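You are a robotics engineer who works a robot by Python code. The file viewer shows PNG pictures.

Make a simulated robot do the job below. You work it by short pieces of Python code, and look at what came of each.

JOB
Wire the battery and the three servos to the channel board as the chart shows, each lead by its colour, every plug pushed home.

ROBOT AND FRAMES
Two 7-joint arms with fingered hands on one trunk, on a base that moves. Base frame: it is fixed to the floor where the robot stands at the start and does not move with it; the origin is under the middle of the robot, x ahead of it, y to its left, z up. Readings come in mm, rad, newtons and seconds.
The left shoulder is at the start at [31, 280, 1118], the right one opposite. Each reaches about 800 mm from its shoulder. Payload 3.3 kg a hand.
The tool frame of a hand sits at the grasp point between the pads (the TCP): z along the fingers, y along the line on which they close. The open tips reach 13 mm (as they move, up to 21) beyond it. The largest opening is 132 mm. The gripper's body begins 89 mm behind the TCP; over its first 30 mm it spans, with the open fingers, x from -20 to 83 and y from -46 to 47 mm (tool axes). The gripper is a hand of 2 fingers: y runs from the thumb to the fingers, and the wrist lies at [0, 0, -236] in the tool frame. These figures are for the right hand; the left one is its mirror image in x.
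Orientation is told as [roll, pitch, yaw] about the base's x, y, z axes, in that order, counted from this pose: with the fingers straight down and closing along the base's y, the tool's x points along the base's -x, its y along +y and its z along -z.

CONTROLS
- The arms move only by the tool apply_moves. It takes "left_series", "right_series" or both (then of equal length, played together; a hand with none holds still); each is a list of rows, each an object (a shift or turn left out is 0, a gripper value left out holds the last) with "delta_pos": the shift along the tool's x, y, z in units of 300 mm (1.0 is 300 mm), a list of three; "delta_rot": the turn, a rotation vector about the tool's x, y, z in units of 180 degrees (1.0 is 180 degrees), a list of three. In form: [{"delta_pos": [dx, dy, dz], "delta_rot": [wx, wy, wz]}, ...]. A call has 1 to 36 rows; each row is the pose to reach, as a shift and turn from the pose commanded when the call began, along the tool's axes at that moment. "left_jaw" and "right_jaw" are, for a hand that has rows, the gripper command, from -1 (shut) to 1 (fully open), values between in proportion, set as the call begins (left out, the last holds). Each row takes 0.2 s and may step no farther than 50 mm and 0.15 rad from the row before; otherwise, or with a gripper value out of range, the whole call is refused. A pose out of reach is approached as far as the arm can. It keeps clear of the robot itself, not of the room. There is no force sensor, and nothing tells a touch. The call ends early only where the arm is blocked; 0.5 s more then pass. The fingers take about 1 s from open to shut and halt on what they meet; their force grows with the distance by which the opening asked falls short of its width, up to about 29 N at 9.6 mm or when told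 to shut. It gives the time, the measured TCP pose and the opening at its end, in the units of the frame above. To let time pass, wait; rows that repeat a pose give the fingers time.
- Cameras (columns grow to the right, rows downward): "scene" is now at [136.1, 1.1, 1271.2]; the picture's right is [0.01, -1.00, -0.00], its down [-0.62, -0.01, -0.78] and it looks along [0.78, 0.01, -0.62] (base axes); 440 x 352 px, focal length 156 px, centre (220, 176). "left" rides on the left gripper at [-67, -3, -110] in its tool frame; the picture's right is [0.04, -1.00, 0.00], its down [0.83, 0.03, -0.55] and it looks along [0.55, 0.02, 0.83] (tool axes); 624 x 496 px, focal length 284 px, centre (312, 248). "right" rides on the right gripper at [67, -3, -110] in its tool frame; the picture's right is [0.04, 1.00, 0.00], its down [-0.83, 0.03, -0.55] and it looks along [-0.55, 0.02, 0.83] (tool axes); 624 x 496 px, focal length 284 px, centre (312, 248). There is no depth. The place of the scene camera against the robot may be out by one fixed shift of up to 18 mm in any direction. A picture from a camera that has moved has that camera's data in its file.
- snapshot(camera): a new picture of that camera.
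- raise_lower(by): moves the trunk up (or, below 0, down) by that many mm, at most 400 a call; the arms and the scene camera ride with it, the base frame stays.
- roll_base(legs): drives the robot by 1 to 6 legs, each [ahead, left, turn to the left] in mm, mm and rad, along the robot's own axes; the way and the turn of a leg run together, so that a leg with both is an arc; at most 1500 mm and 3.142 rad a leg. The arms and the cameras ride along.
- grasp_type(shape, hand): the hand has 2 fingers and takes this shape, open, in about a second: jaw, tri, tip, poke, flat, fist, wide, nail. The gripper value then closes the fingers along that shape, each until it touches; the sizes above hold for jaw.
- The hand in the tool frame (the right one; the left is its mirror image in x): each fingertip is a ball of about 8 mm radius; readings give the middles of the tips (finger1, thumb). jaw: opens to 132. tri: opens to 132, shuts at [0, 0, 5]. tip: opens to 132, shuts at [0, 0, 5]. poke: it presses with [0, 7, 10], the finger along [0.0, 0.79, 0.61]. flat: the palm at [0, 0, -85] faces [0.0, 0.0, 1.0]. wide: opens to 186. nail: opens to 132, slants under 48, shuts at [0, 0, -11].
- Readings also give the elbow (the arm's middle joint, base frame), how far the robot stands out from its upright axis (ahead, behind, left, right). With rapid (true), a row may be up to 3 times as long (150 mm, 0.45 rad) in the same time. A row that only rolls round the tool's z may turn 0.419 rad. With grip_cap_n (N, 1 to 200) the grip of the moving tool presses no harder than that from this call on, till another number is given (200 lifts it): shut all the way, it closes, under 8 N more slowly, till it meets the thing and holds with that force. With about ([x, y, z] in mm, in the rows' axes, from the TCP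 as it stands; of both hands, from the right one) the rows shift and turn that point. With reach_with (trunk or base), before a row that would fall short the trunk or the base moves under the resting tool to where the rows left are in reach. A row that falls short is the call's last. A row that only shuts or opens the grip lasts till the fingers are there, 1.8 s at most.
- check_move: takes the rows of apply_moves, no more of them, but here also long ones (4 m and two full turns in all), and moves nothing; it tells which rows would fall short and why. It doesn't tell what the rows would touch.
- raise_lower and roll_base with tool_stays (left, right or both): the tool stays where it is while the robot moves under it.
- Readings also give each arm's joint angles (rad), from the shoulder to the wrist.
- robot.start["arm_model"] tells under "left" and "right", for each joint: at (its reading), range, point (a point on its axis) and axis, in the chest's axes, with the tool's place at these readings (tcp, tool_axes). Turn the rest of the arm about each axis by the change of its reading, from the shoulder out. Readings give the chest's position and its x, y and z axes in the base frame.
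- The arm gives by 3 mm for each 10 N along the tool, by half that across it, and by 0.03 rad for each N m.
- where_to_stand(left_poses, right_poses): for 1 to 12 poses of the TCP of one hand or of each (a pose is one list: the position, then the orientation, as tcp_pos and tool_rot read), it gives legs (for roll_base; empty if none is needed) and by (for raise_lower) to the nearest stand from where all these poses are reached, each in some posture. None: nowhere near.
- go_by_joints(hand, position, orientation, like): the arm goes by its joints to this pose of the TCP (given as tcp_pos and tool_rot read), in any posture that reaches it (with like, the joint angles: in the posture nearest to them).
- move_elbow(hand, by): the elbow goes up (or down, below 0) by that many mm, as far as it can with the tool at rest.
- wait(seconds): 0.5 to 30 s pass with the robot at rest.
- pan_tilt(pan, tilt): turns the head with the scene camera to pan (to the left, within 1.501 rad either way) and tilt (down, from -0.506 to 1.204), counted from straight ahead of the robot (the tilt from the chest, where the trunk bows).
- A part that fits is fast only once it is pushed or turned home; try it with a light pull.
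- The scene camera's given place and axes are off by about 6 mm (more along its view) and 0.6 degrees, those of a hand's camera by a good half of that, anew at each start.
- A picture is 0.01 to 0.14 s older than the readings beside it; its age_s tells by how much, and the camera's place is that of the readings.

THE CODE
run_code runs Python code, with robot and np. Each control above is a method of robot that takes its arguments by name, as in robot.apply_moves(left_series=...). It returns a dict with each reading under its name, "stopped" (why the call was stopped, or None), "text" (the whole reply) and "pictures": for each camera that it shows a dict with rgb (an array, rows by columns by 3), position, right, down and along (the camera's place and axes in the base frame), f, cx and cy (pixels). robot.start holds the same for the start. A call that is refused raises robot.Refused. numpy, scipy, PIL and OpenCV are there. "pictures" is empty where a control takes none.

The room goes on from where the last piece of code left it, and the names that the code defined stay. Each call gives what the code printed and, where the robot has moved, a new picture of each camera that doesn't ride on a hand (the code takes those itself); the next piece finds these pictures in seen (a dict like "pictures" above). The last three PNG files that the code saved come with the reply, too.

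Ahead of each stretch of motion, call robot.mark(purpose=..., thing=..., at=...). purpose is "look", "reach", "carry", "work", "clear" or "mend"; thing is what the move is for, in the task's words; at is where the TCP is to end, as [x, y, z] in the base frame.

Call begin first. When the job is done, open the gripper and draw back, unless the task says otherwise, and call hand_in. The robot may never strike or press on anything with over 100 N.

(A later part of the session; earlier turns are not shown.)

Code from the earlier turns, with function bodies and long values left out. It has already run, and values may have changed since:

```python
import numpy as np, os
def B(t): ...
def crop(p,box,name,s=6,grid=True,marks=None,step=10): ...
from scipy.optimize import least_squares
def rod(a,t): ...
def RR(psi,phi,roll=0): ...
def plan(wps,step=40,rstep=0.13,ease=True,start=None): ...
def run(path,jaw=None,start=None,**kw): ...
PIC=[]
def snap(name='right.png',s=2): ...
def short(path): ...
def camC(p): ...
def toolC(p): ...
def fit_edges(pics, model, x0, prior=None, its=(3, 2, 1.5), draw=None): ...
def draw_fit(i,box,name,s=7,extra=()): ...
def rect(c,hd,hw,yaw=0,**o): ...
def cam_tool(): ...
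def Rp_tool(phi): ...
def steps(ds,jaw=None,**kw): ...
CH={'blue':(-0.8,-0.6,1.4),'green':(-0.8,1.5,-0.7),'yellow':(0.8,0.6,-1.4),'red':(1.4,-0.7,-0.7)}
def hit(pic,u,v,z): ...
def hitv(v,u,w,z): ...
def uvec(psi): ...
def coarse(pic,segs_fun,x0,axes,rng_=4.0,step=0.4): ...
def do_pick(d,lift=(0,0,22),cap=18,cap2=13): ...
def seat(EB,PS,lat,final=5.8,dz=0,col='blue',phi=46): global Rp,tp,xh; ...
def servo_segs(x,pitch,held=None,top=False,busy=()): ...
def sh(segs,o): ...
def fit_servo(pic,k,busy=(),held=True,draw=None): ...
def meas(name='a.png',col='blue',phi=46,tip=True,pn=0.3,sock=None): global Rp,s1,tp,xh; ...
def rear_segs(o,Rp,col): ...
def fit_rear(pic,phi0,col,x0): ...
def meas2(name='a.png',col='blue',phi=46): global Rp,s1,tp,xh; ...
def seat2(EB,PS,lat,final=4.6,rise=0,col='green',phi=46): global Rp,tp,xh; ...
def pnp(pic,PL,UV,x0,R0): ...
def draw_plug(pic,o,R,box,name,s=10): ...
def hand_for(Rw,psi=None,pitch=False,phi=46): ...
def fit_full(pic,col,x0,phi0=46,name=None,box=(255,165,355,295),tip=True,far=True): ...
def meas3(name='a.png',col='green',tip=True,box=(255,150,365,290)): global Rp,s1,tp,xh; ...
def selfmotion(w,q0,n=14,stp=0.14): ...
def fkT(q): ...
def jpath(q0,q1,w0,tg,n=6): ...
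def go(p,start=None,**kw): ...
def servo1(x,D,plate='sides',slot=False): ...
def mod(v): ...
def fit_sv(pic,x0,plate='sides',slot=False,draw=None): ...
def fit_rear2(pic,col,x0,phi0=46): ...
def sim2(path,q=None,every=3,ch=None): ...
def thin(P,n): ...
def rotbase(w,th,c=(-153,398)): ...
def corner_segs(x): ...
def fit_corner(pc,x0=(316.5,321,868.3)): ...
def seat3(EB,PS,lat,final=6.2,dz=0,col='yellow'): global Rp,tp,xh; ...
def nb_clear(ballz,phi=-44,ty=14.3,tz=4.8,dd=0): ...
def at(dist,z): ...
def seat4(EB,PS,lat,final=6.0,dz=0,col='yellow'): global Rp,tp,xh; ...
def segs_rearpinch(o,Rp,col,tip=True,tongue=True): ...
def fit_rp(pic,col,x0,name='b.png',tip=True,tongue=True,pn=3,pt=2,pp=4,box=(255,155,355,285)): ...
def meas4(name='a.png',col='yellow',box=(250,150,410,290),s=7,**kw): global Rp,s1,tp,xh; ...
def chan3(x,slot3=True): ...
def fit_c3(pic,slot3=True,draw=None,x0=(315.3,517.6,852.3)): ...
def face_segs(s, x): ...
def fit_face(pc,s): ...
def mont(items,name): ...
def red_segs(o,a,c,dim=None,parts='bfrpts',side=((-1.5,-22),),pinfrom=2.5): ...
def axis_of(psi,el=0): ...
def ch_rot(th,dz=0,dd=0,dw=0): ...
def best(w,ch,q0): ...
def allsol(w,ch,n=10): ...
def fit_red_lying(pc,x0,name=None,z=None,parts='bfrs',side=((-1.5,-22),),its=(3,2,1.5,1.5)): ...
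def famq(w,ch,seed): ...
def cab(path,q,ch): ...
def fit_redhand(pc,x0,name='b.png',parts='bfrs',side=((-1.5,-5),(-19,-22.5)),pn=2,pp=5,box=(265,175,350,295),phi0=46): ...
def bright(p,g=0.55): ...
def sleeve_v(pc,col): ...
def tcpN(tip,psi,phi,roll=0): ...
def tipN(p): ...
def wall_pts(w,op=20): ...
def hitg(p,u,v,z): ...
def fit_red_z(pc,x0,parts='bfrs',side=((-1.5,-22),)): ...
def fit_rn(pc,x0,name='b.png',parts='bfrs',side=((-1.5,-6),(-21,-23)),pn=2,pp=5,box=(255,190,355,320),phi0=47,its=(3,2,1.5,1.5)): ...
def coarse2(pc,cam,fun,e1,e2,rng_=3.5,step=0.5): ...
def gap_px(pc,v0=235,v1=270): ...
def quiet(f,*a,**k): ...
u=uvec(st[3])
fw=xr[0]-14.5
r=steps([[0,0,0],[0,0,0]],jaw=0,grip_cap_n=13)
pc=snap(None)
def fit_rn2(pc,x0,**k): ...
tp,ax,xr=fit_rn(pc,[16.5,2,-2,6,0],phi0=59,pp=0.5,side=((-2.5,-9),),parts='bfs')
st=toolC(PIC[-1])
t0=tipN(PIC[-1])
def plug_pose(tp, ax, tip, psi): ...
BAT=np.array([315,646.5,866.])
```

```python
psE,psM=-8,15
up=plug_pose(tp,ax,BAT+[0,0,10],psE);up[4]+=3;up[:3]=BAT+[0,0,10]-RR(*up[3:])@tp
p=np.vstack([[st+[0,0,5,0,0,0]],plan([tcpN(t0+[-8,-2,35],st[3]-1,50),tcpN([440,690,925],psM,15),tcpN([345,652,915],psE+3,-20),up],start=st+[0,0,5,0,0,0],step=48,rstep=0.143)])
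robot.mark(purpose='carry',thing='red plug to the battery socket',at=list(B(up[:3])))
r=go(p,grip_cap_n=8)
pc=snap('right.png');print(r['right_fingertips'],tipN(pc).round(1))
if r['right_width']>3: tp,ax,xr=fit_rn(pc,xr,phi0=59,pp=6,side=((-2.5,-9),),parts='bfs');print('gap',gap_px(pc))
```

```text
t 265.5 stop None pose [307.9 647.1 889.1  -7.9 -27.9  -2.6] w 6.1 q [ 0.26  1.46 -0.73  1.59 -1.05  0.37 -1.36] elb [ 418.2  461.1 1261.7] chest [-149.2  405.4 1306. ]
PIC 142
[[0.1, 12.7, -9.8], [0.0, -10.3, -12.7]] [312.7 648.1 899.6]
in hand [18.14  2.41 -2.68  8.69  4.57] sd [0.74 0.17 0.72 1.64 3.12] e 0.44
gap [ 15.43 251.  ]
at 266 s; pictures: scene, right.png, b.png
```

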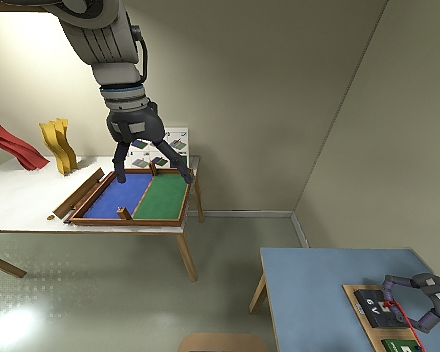

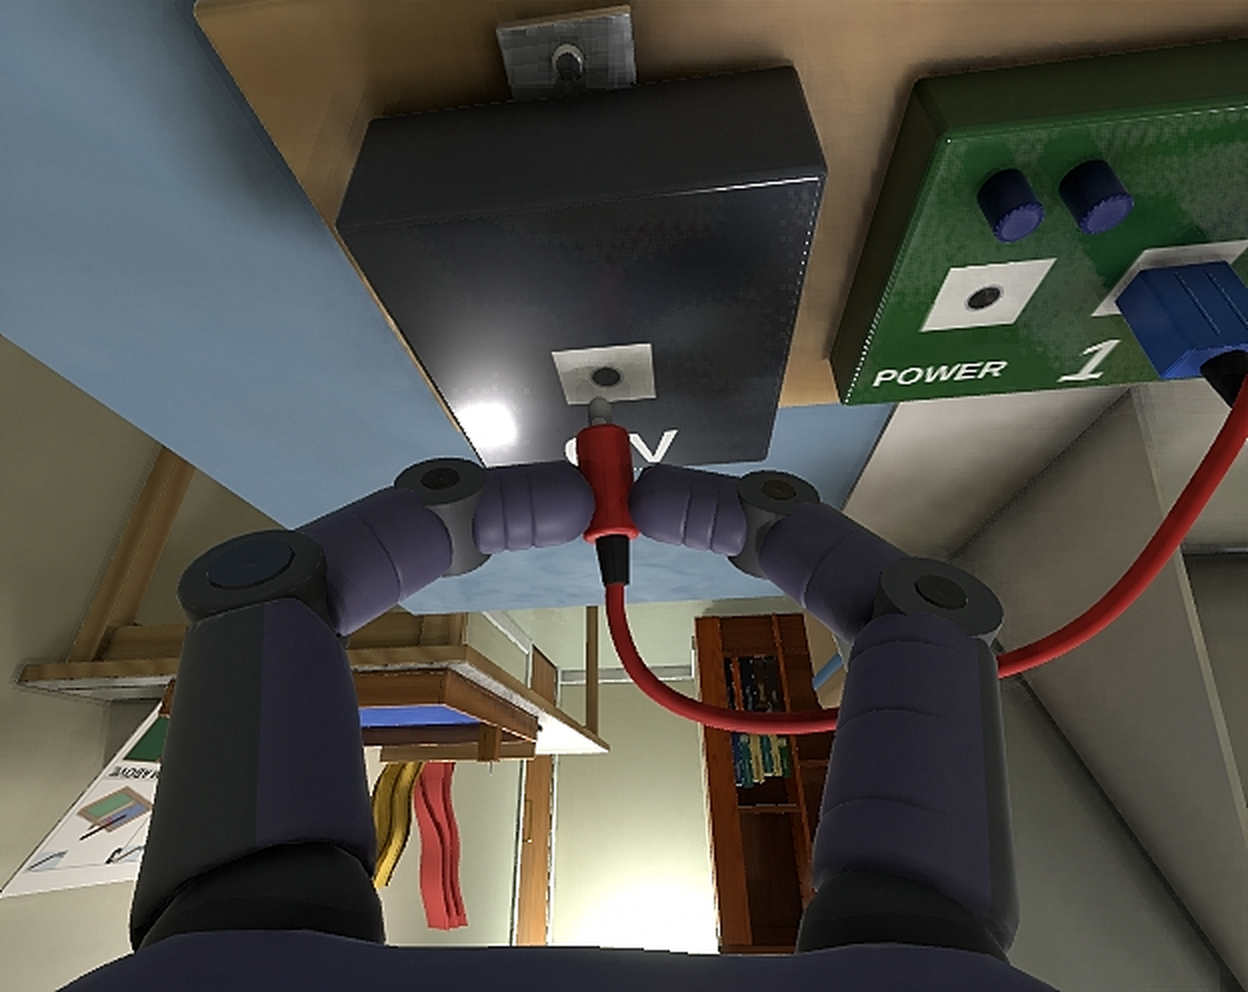

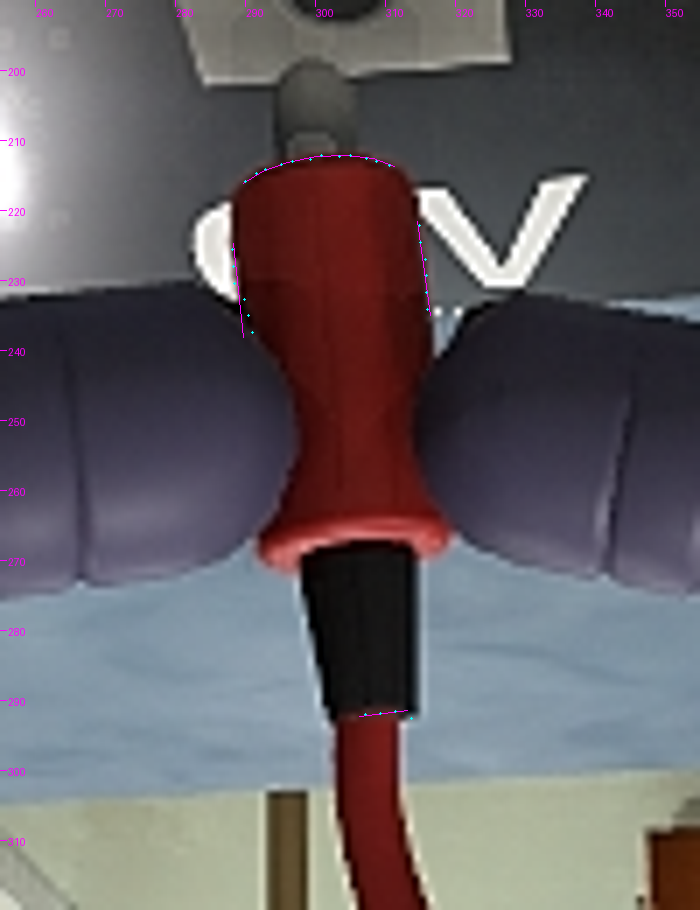

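```python
def circ(c,r,n=10,**k):
    P_=[np.array(c)+r*np.array([np.cos(t),np.sin(t),0]) for t in np.linspace(0,2*np.pi,n+1)];k.setdefault('rad',1.5)
    return [(P_[i],P_[i+1],dict(trim=0.3,n=2,**k)) for i in range(n)]
def bat_segs(x,D,hole=True,edges=(0,1,2,3),box=True):
    c=np.array(x[:3]);yaw=x[3]/1000;R=rod([0,0,1],yaw)
    S=[s for j,s in enumerate(rect(c,D[0]/2,D[1]/2,yaw,rad=2.0)) if j in edges]
    if hole: S+=circ(c,D[2]/np.cos(np.pi/10))
    return S
pc=PIC[-1];h0=hit(pc,302.7,188,866);print(h0,hit(pc,492,148.5,852.3))
x,sd,e=fit_edges([(pc,camC(pc))],lambda x:[bat_segs(np.r_[x[:2],866,x[2]],x[3:6])],np.r_[h0[:2],5,19.6,21.7,3],its=(3,2,1.5,1.5));print(x.round(2),sd.round(2),e)
draw_fit(0,(265,160,340,215),'c.png',12)
crop(bright(pc,0.5),(280,190,330,300),'a.png',10,step=5)
crop(bright(PIC[141],0.6),(280,190,330,300),'b.png',10,step=5)
```

```text
[313.76 647.97 866.  ] [314.46 559.42 852.3 ]
[313.61 647.74  -0.26  18.92  21.9    3.29] [0.05 0.03 6.46 0.1  0.07 0.07] 0.41790846125130154
at 266 s; pictures: c.png, a.png, b.png
```

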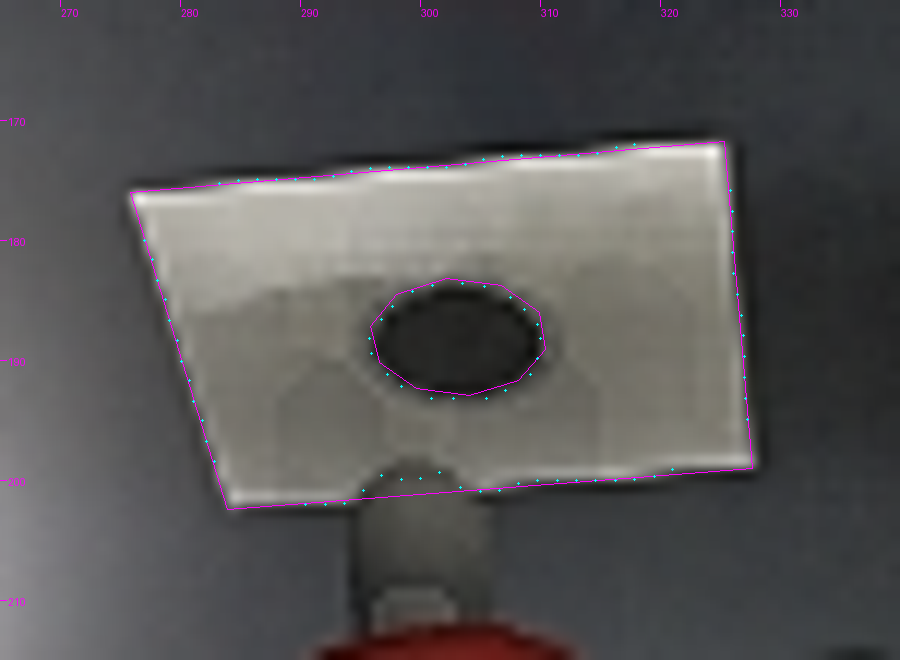

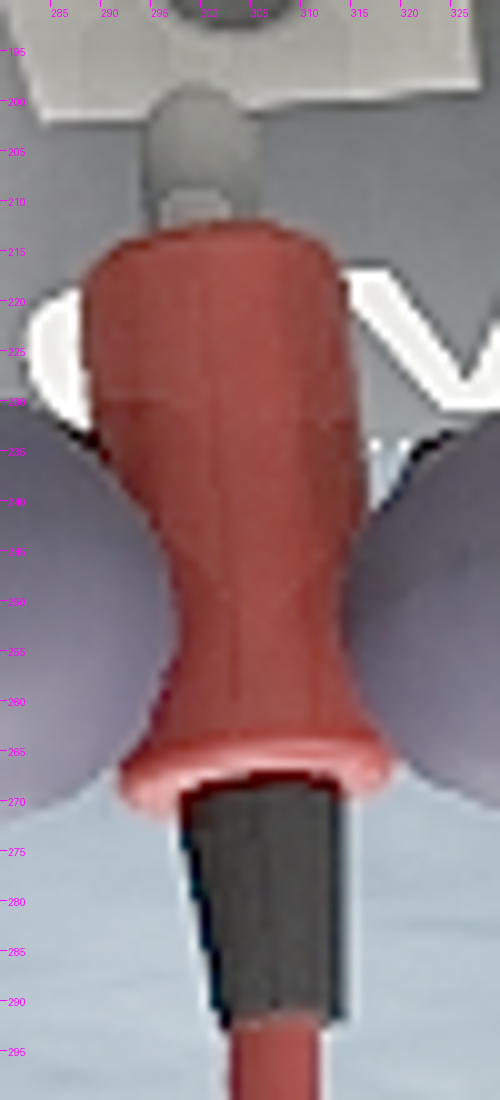

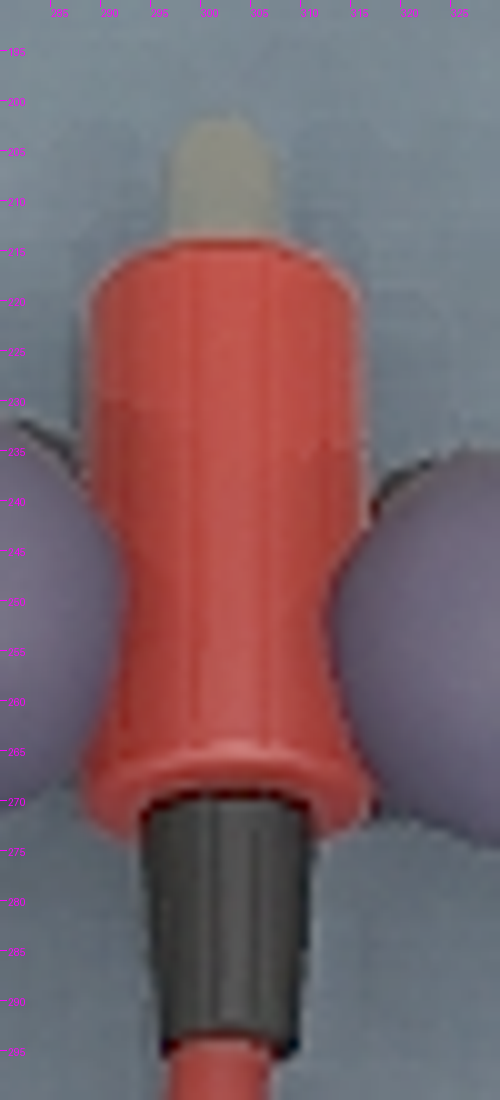

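```python
RE=dict(rb=5.9,Lb=24.0,rp=2.5,Lp=9.4,s0=3.4,s1=2.7,Ls=10.1)
def red2(o,a,c,E,parts='bftSse',side=(-2,-9)):
    o=np.asarray(o,float);a=a/np.linalg.norm(a);v=c-o;m=v-(v@a)*a;dist=np.linalg.norm(m);m/=dist;n=np.cross(a,m);S=[]
    def sil(r,sg): sb=r/dist;return r*(sg*n*np.sqrt(1-sb*sb)+m*sb)
    def arc(s,r,degs,n_=2,**k):
        P_=[o+a*s+r*(m*np.cos(t)+n*np.sin(t)) for t in np.radians(degs)];return [(P_[i],P_[i+1],dict(trim=0.2,n=n_,**k)) for i in range(len(P_)-1)]
    for sg in (1,-1):
        if 'b' in parts: S.append((o+a*side[0]+sil(E['rb'],sg),o+a*side[1]+sil(E['rb'],sg),dict(trim=0.05,chan=CH['red'],n=8,rad=1.5)))
        if 'S' in parts: S.append((o-a*(E['Lb']+3)+sil(E['s0']+(E['s1']-E['s0'])*3/E['Ls'],sg),o-a*(E['Lb']+E['Ls'])+sil(E['s1'],sg),dict(trim=0.1,n=6,rad=1.5)))
    if 'f' in parts: S+=arc(0,E['rb'],np.linspace(-54,54,7),chan=CH['red'])
    if 's' in parts: S+=arc(-E['Lb'],E['s0'],np.linspace(-40,40,5),chan=CH['red'],rad=1.5)
    if 'e' in parts: S+=arc(-E['Lb']-E['Ls'],E['s1'],np.linspace(-30,30,3),n_=4,chan=CH['red'],rad=1.5)
    if 't' in parts:
        rp=E['rp'];cc=o+a*(E['Lp']-rp);u=(c-cc)/np.linalg.norm(c-cc);e1=a-(a@u)*u;e1/=np.linalg.norm(e1);e2=np.cross(u,e1)
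        P_=[cc+rp*(e1*np.cos(t)+e2*np.sin(t)) for t in np.radians(np.linspace(-55,55,6))];S+=[(P_[i],P_[i+1],dict(trim=0.25,n=2,rad=1.2)) for i in range(5)]
    return S
T0=np.array([0,0,-11.8])
def poseN(x,phi0): R0p=Rp_tool(phi0);return T0+R0p@np.array(x[:3]),R0p@axis_of(x[3],x[4])
cam=cam_tool();keys=['Lb','rp','Lp','s0','s1','Ls']
cal=[(141,toolC(PIC[141])[4],[16.34,1.67,-1.74,2.5]),(140,toolC(PIC[140])[4],[16.3,5.27,-1.78,16.5]),(133,toolC(PIC[133])[4],[14.2,0.13,-3.09,-2.56])]
def modc(x):
    E=dict(RE,**dict(zip(keys,x[:6])));return [red2(*poseN(np.r_[x[6+4*k:10+4*k],0],ph),cam[0],E,side=(-2,-9) if i==141 else (-2,-21)) for k,(i,ph,_) in enumerate(cal)]
x0=np.r_[[RE[k] for k in keys],np.concatenate([c_[2] for c_ in cal])]
x,sd,e=fit_edges([(PIC[i],cam) for i,_,_ in cal],modc,x0,prior=lambda x:np.r_[(x[1]-2.5)/0.1,(x[16]+3.0)/0.3],its=(2,1.5,1.5));print(x.round(2),sd.round(2),e)
RE.update(dict(zip(keys,x[:6])));draw_fit(0,(275,190,335,300),'b.png',9)
def fit_r(pc,x0,phi0=59,parts='bftSse',side=(-2,-7),name='a.png',pn=3,pp=10,its=(2,1.5,1.5)):
    x0=np.array(x0,float);cam=cam_tool();R0p=Rp_tool(phi0);o,a=poseN(x0,phi0)
    x1=x0.copy();x1[:3]+=R0p.T@coarse2(pc,cam,lambda d:red2(o+d,a,cam[0],RE,''.join(k for k in parts if k in 'bfse'),side),R0p[:,0],R0p[:,1],rng_=3,step=0.4)
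    x,sd,e=fit_edges([(pc,cam)],lambda x:[red2(*poseN(x,phi0),cam[0],RE,parts,side)],x1,prior=lambda x:np.r_[(x[2]-x0[2])/pn,(x[4]-x0[4])/pp],its=its)
    if name: draw_fit(0,(272,185,338,305),name,8)
    o,a=poseN(x,phi0);print('in hand',x.round(2),'sd',sd.round(2),'e',round(e,2),'n at pinch',round(x[2]-x[0]*np.tan(np.radians(x[4])),2));return o+a*RE['Lp'],a,x
tp,ax,xr=fit_r(PIC[142],[18,2.4,-2.7,8,3])
for i,x0 in ((135,[15.5,.5,-3.4,-1.2,5]),(136,[15.5,.5,-3,0,8]),(137,[16.1,.9,-2,1,13]),(138,[16.2,.5,-3.3,.6,13])): fit_r(PIC[i],x0,47,name=None,parts='bfSse')
```

```text
[23.71  2.47  9.58  3.66  2.63  9.99 15.63  1.67 -0.7   2.79 16.31  5.25 -1.77 16.36 14.07  0.12 -3.06 -2.69] [0.08 0.1  0.06 0.08 0.05 0.06 0.19 0.05 0.31 0.13 0.19 0.05 0.31 0.14 0.1  0.05 0.27 0.13] 0.1398087870824434
in hand [17.97  2.37 -2.02  7.69  6.93] sd [0.17 0.04 0.25 0.12 0.52] e 0.18 n at pinch -4.2
in hand [15.    0.55 -2.63 -1.08  3.67] sd [0.08 0.06 0.3  0.16 1.42] e 0.22 n at pinch -3.59
in hand [15.07  0.49 -1.43 -0.01  8.8 ] sd [0.06 0.06 0.5  0.17 1.44] e 0.21 n at pinch -3.77
in hand [15.31  0.85  0.89  0.72 16.63] sd [0.13 0.05 0.66 0.14 1.15] e 0.16 n at pinch -3.68
in hand [15.48  0.54 -0.77  0.64 15.63] sd [0.12 0.05 0.67 0.15 1.21] e 0.15 n at pinch -5.1
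at 266 s; pictures: b.png, a.png
```

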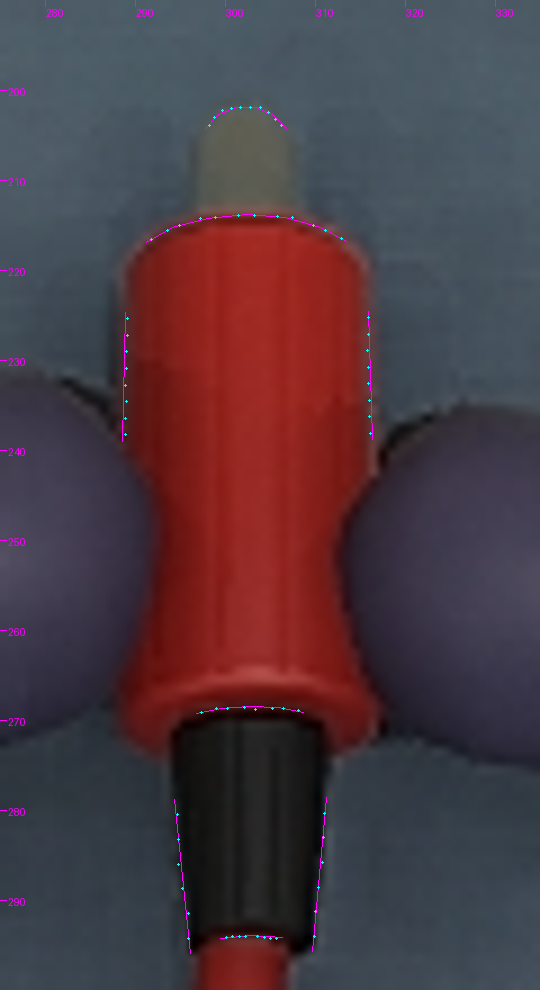

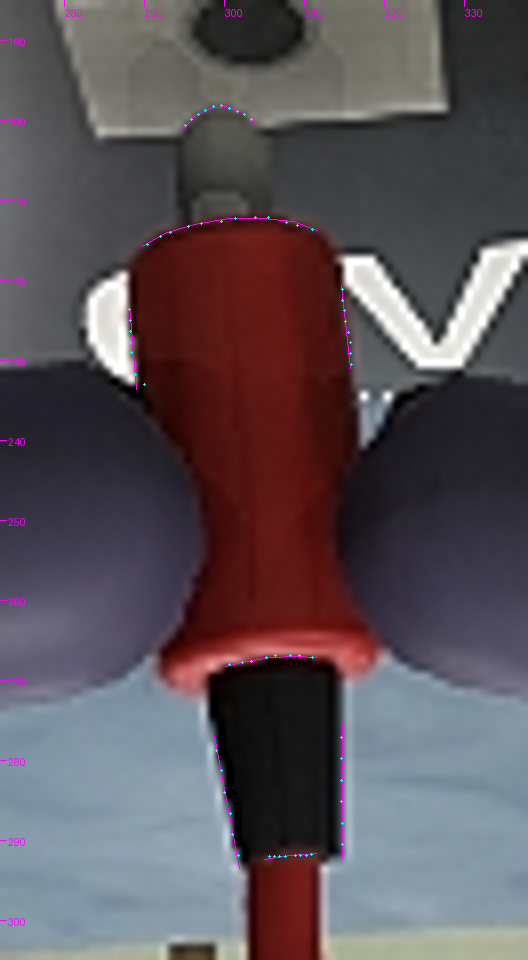

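```python
def fit_bat(pc,x0,hole=True,edges=(0,1,2,3),draw=None):
    x0=np.array(x0,float);D=[18.86,21.72,3.2]
    x1=x0+coarse(pc,lambda x:bat_segs(np.r_[x,4],D,hole,edges),x0,([1,0,0],[0,1,0]),rng_=3)
    x,sd,e=fit_edges([(pc,camC(pc))],lambda x:[bat_segs(x,D,hole,edges)],np.r_[x1,4],prior=lambda x:np.r_[(x[2]-x0[2])/0.7,(x[3]-4)/4],its=(2,1.5,1.5));print('bat',x.round(2),sd.round(2),round(e,2))
    if draw: draw_fit(0,draw,'c.png',6)
    return x[:3]
def rep(pc,s,tp,ax):
    w=toolC(pc);R=RR(*w[3:]);e=w[:3]+R@tp-s;print('tip-sock',e.round(2),'axis',(R@ax).round(3),'pinch-sock',(w[:3]+R@T0-s).round(2));return e
pc=PIC[-1];sb=fit_bat(pc,[313.6,647.7,866]);e=rep(pc,sb,tp,ax)
st=toolC(pc);tg=plug_pose(tp,ax,sb+[0,0,-1.2],st[3]);print(tg.round(2),(tg-st).round(2))
def tip_path(st,tg,tp,fs):
    t0=st[:3]+RR(*st[3:])@tp;t1=tg[:3]+RR(*tg[3:])@tp;out=[]
    for fxy,fz in fs:
        a=st[3:]+(tg[3:]-st[3:])*fxy;t=t0+(t1-t0)*[fxy,fxy,fz];out.append(np.r_[t-RR(*a)@tp,a])
    return np.array(out)
p=tip_path(st,tg,tp,((0.9,0.35),(1,0.72),(1,1)));print(short(p))
```

```text
bat [314.27 647.65 866.57   2.91] [0.27 0.05 0.24 3.52] 0.42
tip-sock [-0.61  1.94  5.68] axis [ 0.19  0.07 -0.98] pinch-sock [-1.6  -0.39 33.21]
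[311.05 646.84 883.48  -7.92 -37.99  -7.63] [  3.9   -0.73  -5.87   0.   -10.18  -5.13]
every row is in reach
at 266 s; pictures: scene
```

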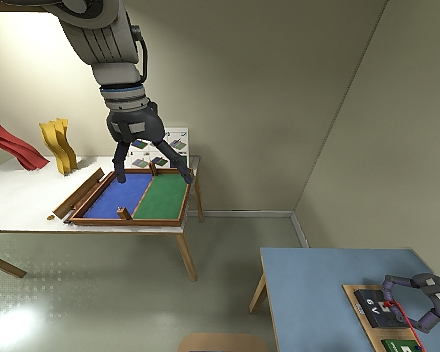

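```python
tg=plug_pose(tp,ax,sb+[0,0,1.0],st[3]);p=tip_path(st,tg,tp,((0.62,0.35),(1,1)))
robot.mark(purpose='carry',thing='red plug to the battery socket',at=list(B(tg[:3])))
r=go(p)
pc=snap(None);print(r['right_fingertips'],'gap',gap_px(pc))
tp,ax,xr=fit_r(pc,xr,parts='bfSse');sb=fit_bat(pc,sb,hole=False,edges=(1,2,3));e=rep(pc,sb,tp,ax)
crop(bright(pc,0.6),(265,175,345,240),'b.png',11,step=5)
```

```text
t 267.3 stop None pose [314.1 644.6 885.1  -8.  -38.1  -7.6] w 6.2 q [ 0.48  1.28 -0.83  1.14 -1.38  0.55 -1.71] elb [ 400.9  487.5 1223.4] chest [-149.1  405.6 1306. ]
PIC 143
[[-0.1, 10.9, -9.9], [0.1, -11.9, -12.3]] gap [ 15.28 251.  ]
in hand [17.94  2.17 -1.97  6.66  6.19] sd [0.27 0.06 0.3  0.16 1.16] e 0.26 n at pinch -3.92
bat [315.23 647.24 866.73   3.99] [0.39 0.06 0.23 3.59] 0.14
tip-sock [ 0.42 -1.32  1.02] axis [-0.02 -0.01 -1.  ] pinch-sock [ 4.77 -1.66 28.28]
at 267 s; pictures: scene, a.png, b.png
```

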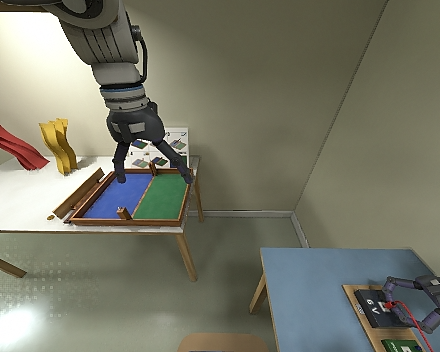

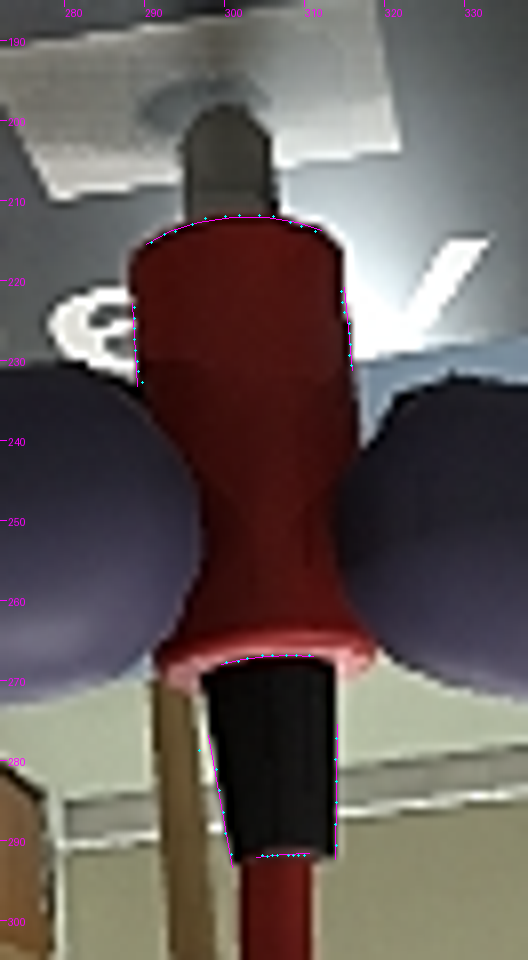

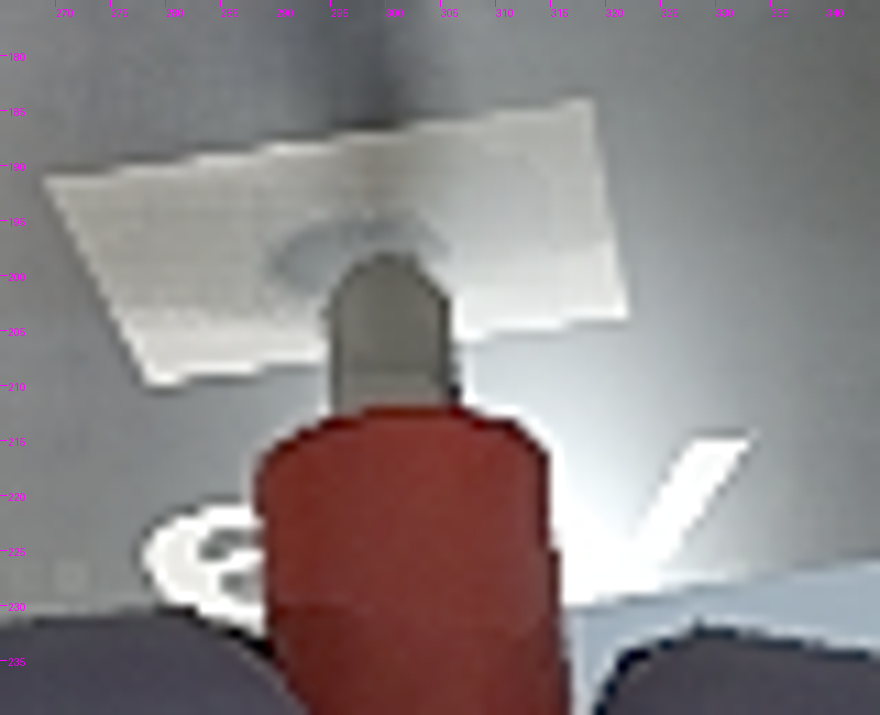

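```python
robot.mark(purpose='work',thing='red plug into the battery socket',at=list(B(toolC(pc)[:3]+[-0.4,1.3,-10.6])))
r=steps([[-0.4,1.2,-0.8],[-0.4,1.2,-4.6]])
pc=snap(None);print(r['right_fingertips'],'gap',gap_px(pc))
tp,ax,xr=fit_r(pc,xr,parts='bfSse');sb=fit_bat(pc,sb,hole=False,edges=(1,2,3));e=rep(pc,sb,tp,ax)
crop(bright(pc,0.6),(265,175,345,240),'b.png',11,step=5)
```

```text
t 268.3 stop None pose [313.3 645.3 883.4  -7.9 -38.1  -7.6] w 6.6 q [ 0.52  1.28 -0.91  1.12 -1.34  0.57 -1.71] elb [ 399.9  491.1 1223.3] chest [-148.8  406.1 1307.1]
PIC 144
[[-0.1, 10.9, -9.9], [0.1, -11.9, -12.3]] gap [ 15.91 251.  ]
in hand [17.56  2.62 -3.01  8.42  4.77] sd [0.29 0.06 0.33 0.16 1.15] e 0.26 n at pinch -4.48
bat [313.67 647.6  866.11   4.01] [0.39 0.06 0.22 3.58] 0.14
tip-sock [-0.63  0.03 -1.88] axis [-0.04  0.02 -1.  ] pinch-sock [ 4.8  -1.26 24.94]
at 268 s; pictures: scene, a.png, b.png
```

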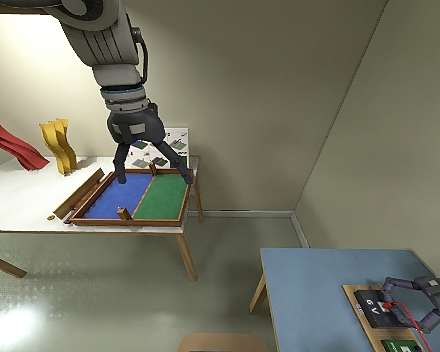

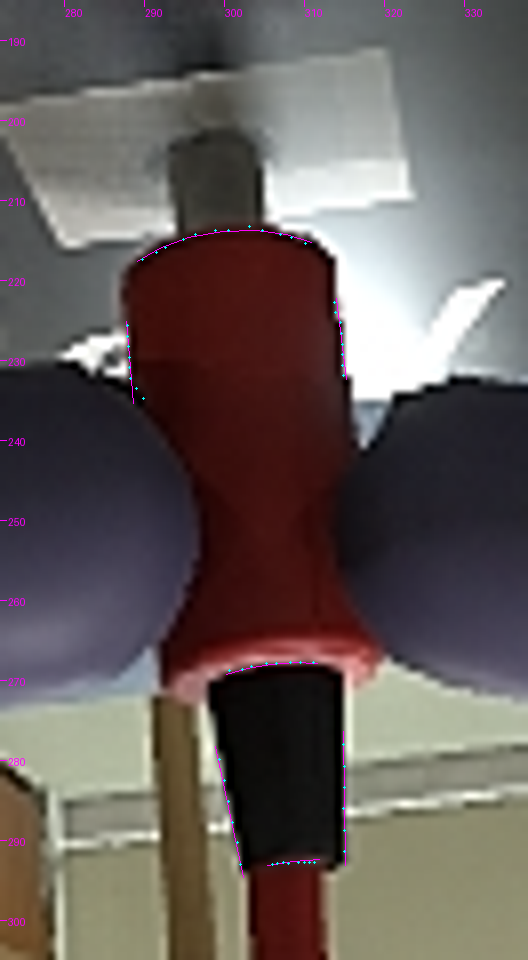

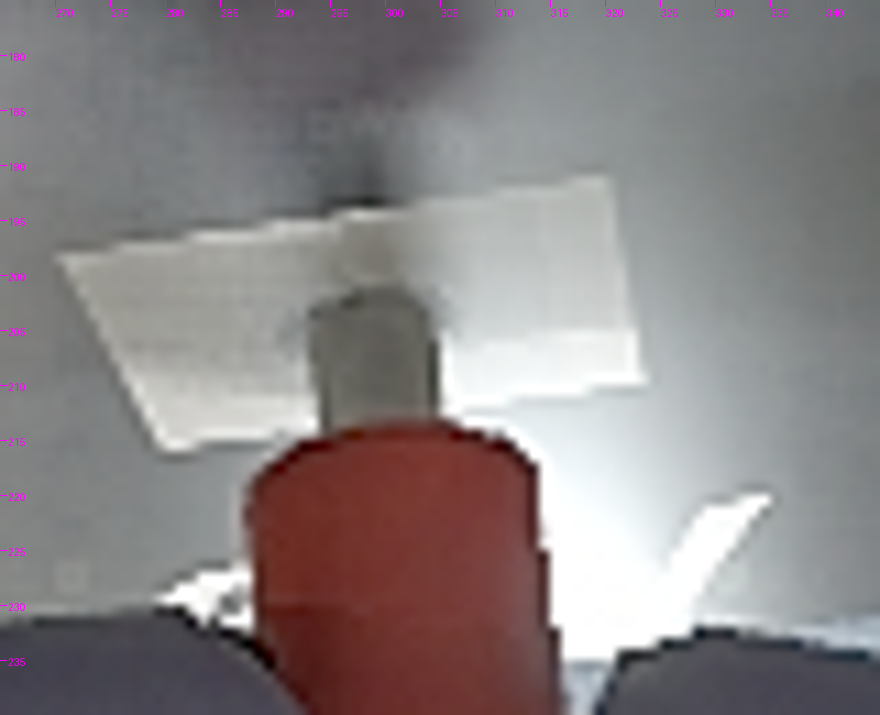

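```python
r=steps([[-0.4,0.4,-3],[-0.6,0.6,-6],[-0.6,0.6,-9],[-0.6,0.6,-11.3]],grip_cap_n=16)
pc=snap('right.png');print(r['right_fingertips'],'gap',gap_px(pc))
crop(bright(pc,0.6),(255,185,355,305),'b.png',8,step=5)
tp,ax,xr=fit_r(pc,xr,parts='bfSse');sb=fit_bat(pc,sb,hole=False,edges=(1,2,3));e=rep(pc,sb,tp,ax)
```

```text
t 269.5 stop None pose [313.6 646.3 873.   -8.  -38.2  -7.6] w 6.4 q [ 0.64  1.27 -1.11  1.1  -1.26  0.64 -1.69] elb [ 399.2  500.6 1226.2] chest [-149.8  405.4 1307.1]
PIC 145
[[0.2, 11.0, -10.8], [-0.2, -11.4, -12.3]] gap [ 13.57 252.  ]
in hand [15.31  1.24 -5.11  4.98  5.12] sd [0.28 0.07 0.33 0.17 1.32] e 0.38 n at pinch -6.48
bat [314.02 646.31 866.44   3.95] [0.44 0.07 0.2  3.66] 0.17
tip-sock [-1.59 -0.13 -7.74] axis [-0.04 -0.04 -1.  ] pinch-sock [ 5.88 -0.13 16.39]
at 269 s; pictures: scene, right.png, b.png, a.png
```

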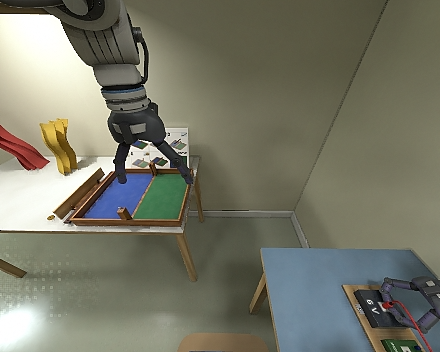

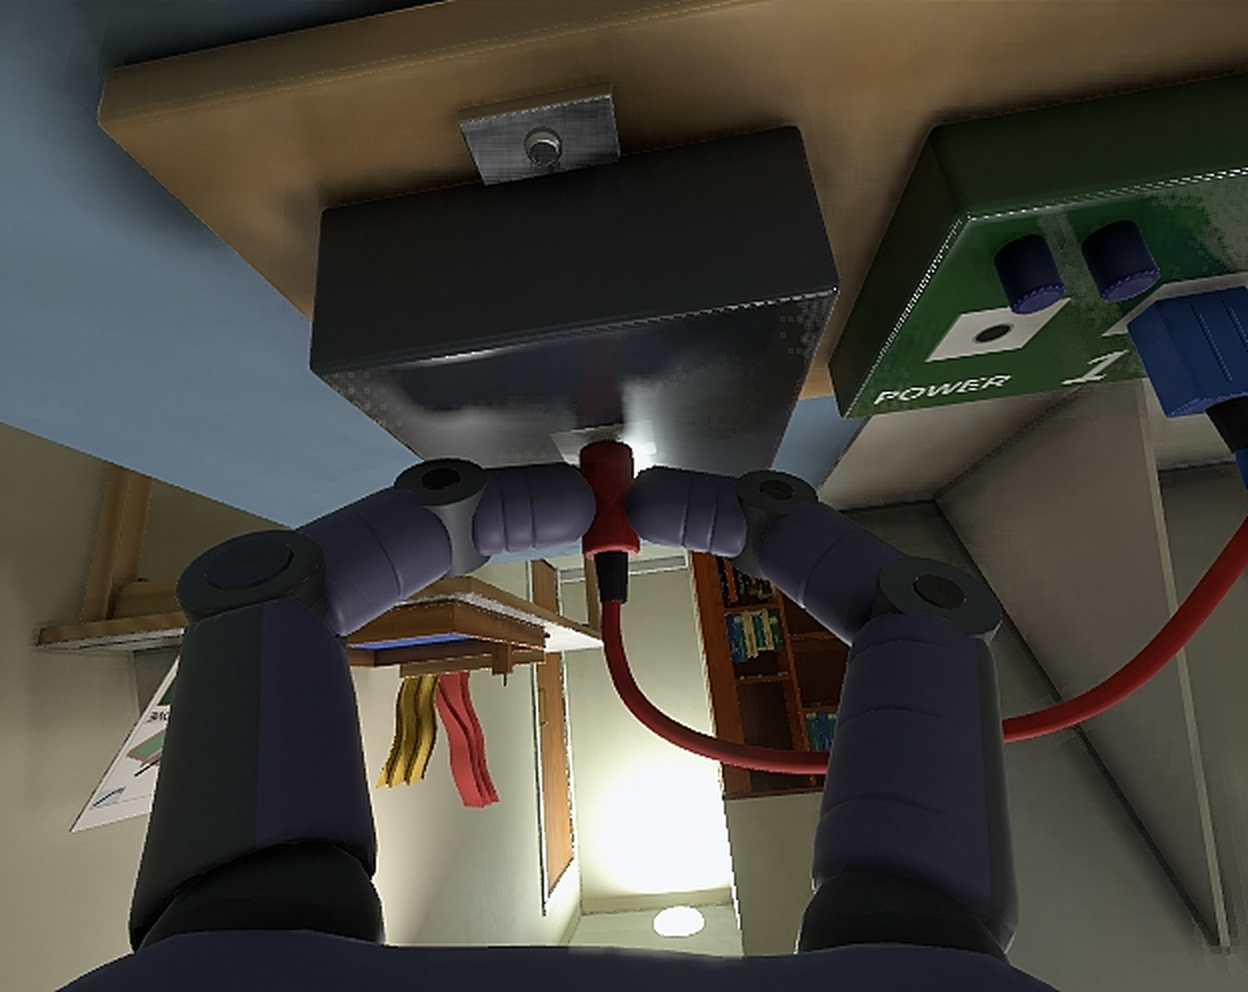

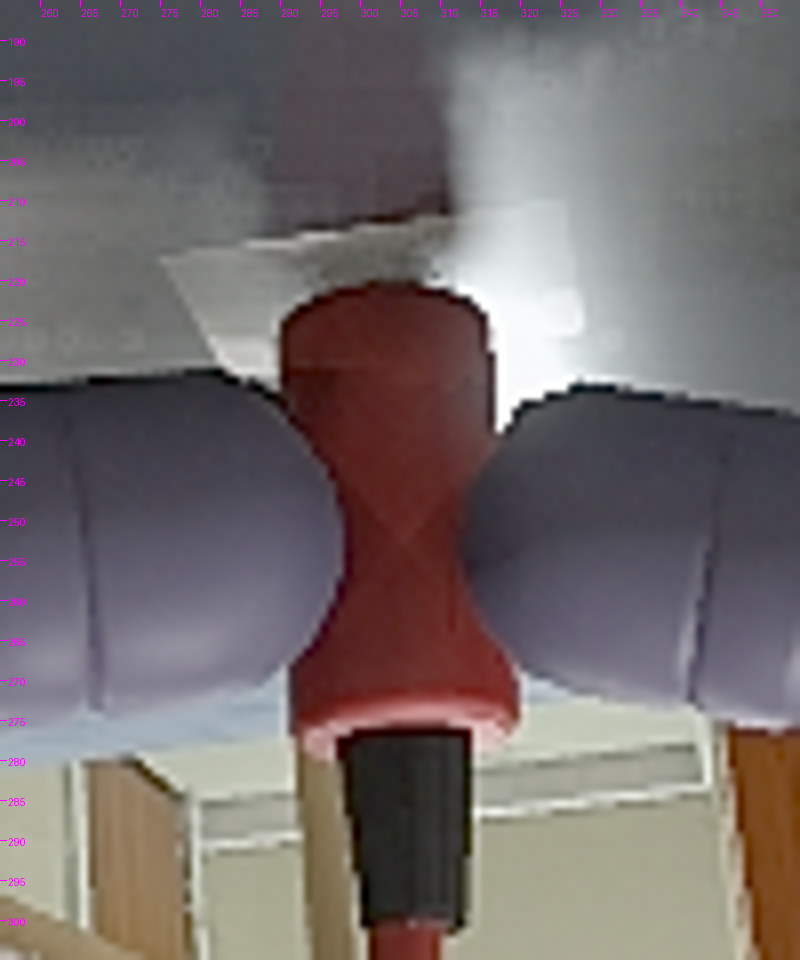

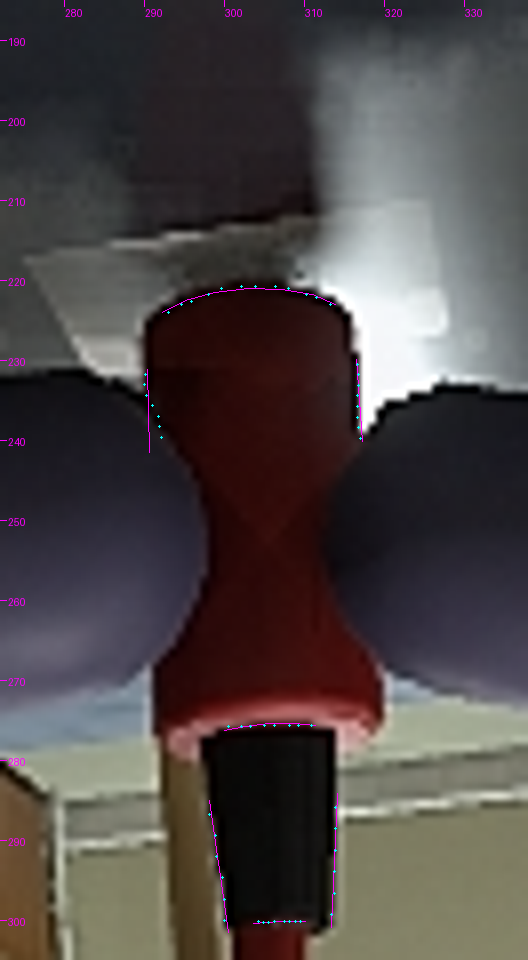

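```python
def relN(moves,**kw):
    # moves: rows of (dd,dw,dz,dpsi,dphi,droll) of the pinch point, from the commanded pose
    st=toolC(PIC[-1]);t0=st[:3]+RR(*st[3:])@T0;out=[]
    for m_ in moves:
        m_=np.r_[m_,np.zeros(6-len(m_))];a=st[3:]+m_[3:];out.append(np.r_[t0+m_[:3]-RR(*a)@T0,a])
    p=np.array(out);s=short(p);assert 'every row' in s,s
    return run(p,start=st,**kw)
robot.mark(purpose='work',thing='red plug into the battery socket',at=list(B(toolC(pc)[:3]+[-5.9,0,1])))
r=relN([[0,0,5.5,0,0,2],[-2.5,-0.1,5.5,0,0,6],[-3.9,-0.1,5.3,0,0,7.6]],jaw=18)
pc=snap(None);print(r['right_fingertips'])
sb=fit_bat(pc,sb,hole=False,edges=(1,2,3))
tp,ax,xr=fit_r(pc,[15.5,0,0,0,7],parts='bfSse',side=(-2,-21));e=rep(pc,sb,tp,ax)
crop(bright(pc,0.6),(255,185,355,305),'b.png',8,step=5)
```

```text
t 270.5 stop None pose [310.1 647.9 876.   -7.9 -37.9  -0.2] w 15.8 q [ 0.39  1.42 -0.98  1.37 -0.93  0.63 -1.52] elb [ 413.9  464.4 1252.1] chest [-148.4  405.7 1306.9]
PIC 146
[[-0.2, 16.2, -11.0], [0.0, -17.2, -12.4]]
bat [315.4  647.15 865.34   3.76] [0.38 0.07 0.2  3.6 ] 0.19
in hand [16.69  0.2   0.77  0.67  7.57] sd [0.22 0.07 0.24 0.18 1.15] e 0.18 n at pinch -1.45
tip-sock [-0.17  0.06 -7.31] axis [ 0.01  0.01 -1.  ] pinch-sock [ 0.91 -0.32 18.92]
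at 270 s; pictures: scene, a.png, b.png
```

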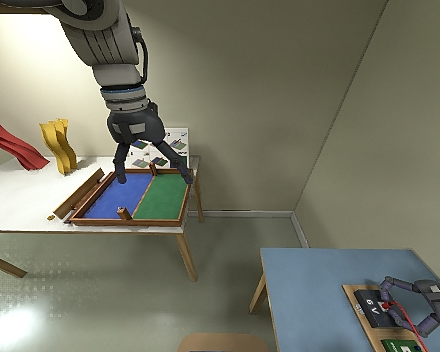

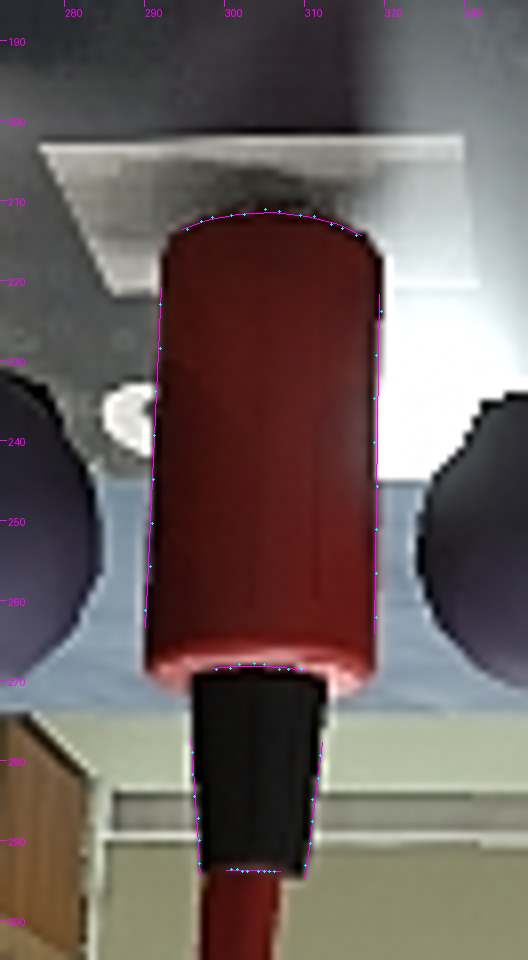

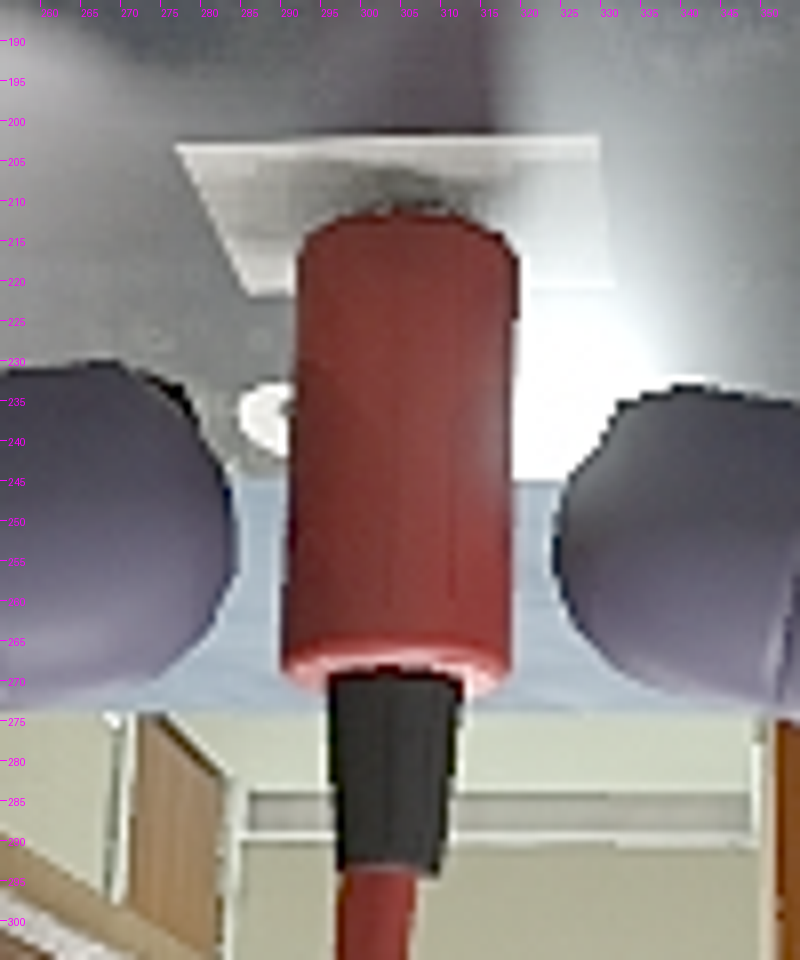

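```python
r=relN([[-1.3,0,-0.6],[-1.3,0,-0.6],[-1.3,0,-1],[-1.3,0,-4],[-1.3,0,-7],[-1.3,0,-9]],jaw=0,grip_cap_n=20)
pc=snap(None);print(r['right_fingertips'],'gap',gap_px(pc))
sb=fit_bat(pc,sb,hole=False,edges=(1,2,3))
tp,ax,xr=fit_r(pc,[15,0,2,0,7],parts='bfSse',side=(-1.5,-5));e=rep(pc,sb,tp,ax)
crop(bright(pc,0.6),(255,185,355,305),'b.png',8,step=5)
```

```text
t 272.0 stop None pose [308.5 648.1 872.4  -8.  -38.1  -0.2] w 9.1 q [ 0.39  1.4  -0.99  1.35 -0.93  0.63 -1.54] elb [ 411.3  465.8 1246.7] chest [-149.8  405.2 1307.4]
PIC 147
[[0.1, 12.4, -11.8], [0.1, -12.5, -12.8]] gap [ 19.55 251.  ]
bat [313.08 647.94 865.56   1.52] [0.41 0.09 0.2  4.52] 0.16
in hand [14.81  0.35  0.44  0.86  8.76] sd [0.2  0.05 0.22 0.14 1.34] e 0.19 n at pinch -1.84
tip-sock [-1.21  0.41 -9.86] axis [ 0.03  0.01 -1.  ] pinch-sock [-0.18 -0.22 14.47]
at 272 s; pictures: scene, a.png, b.png
```

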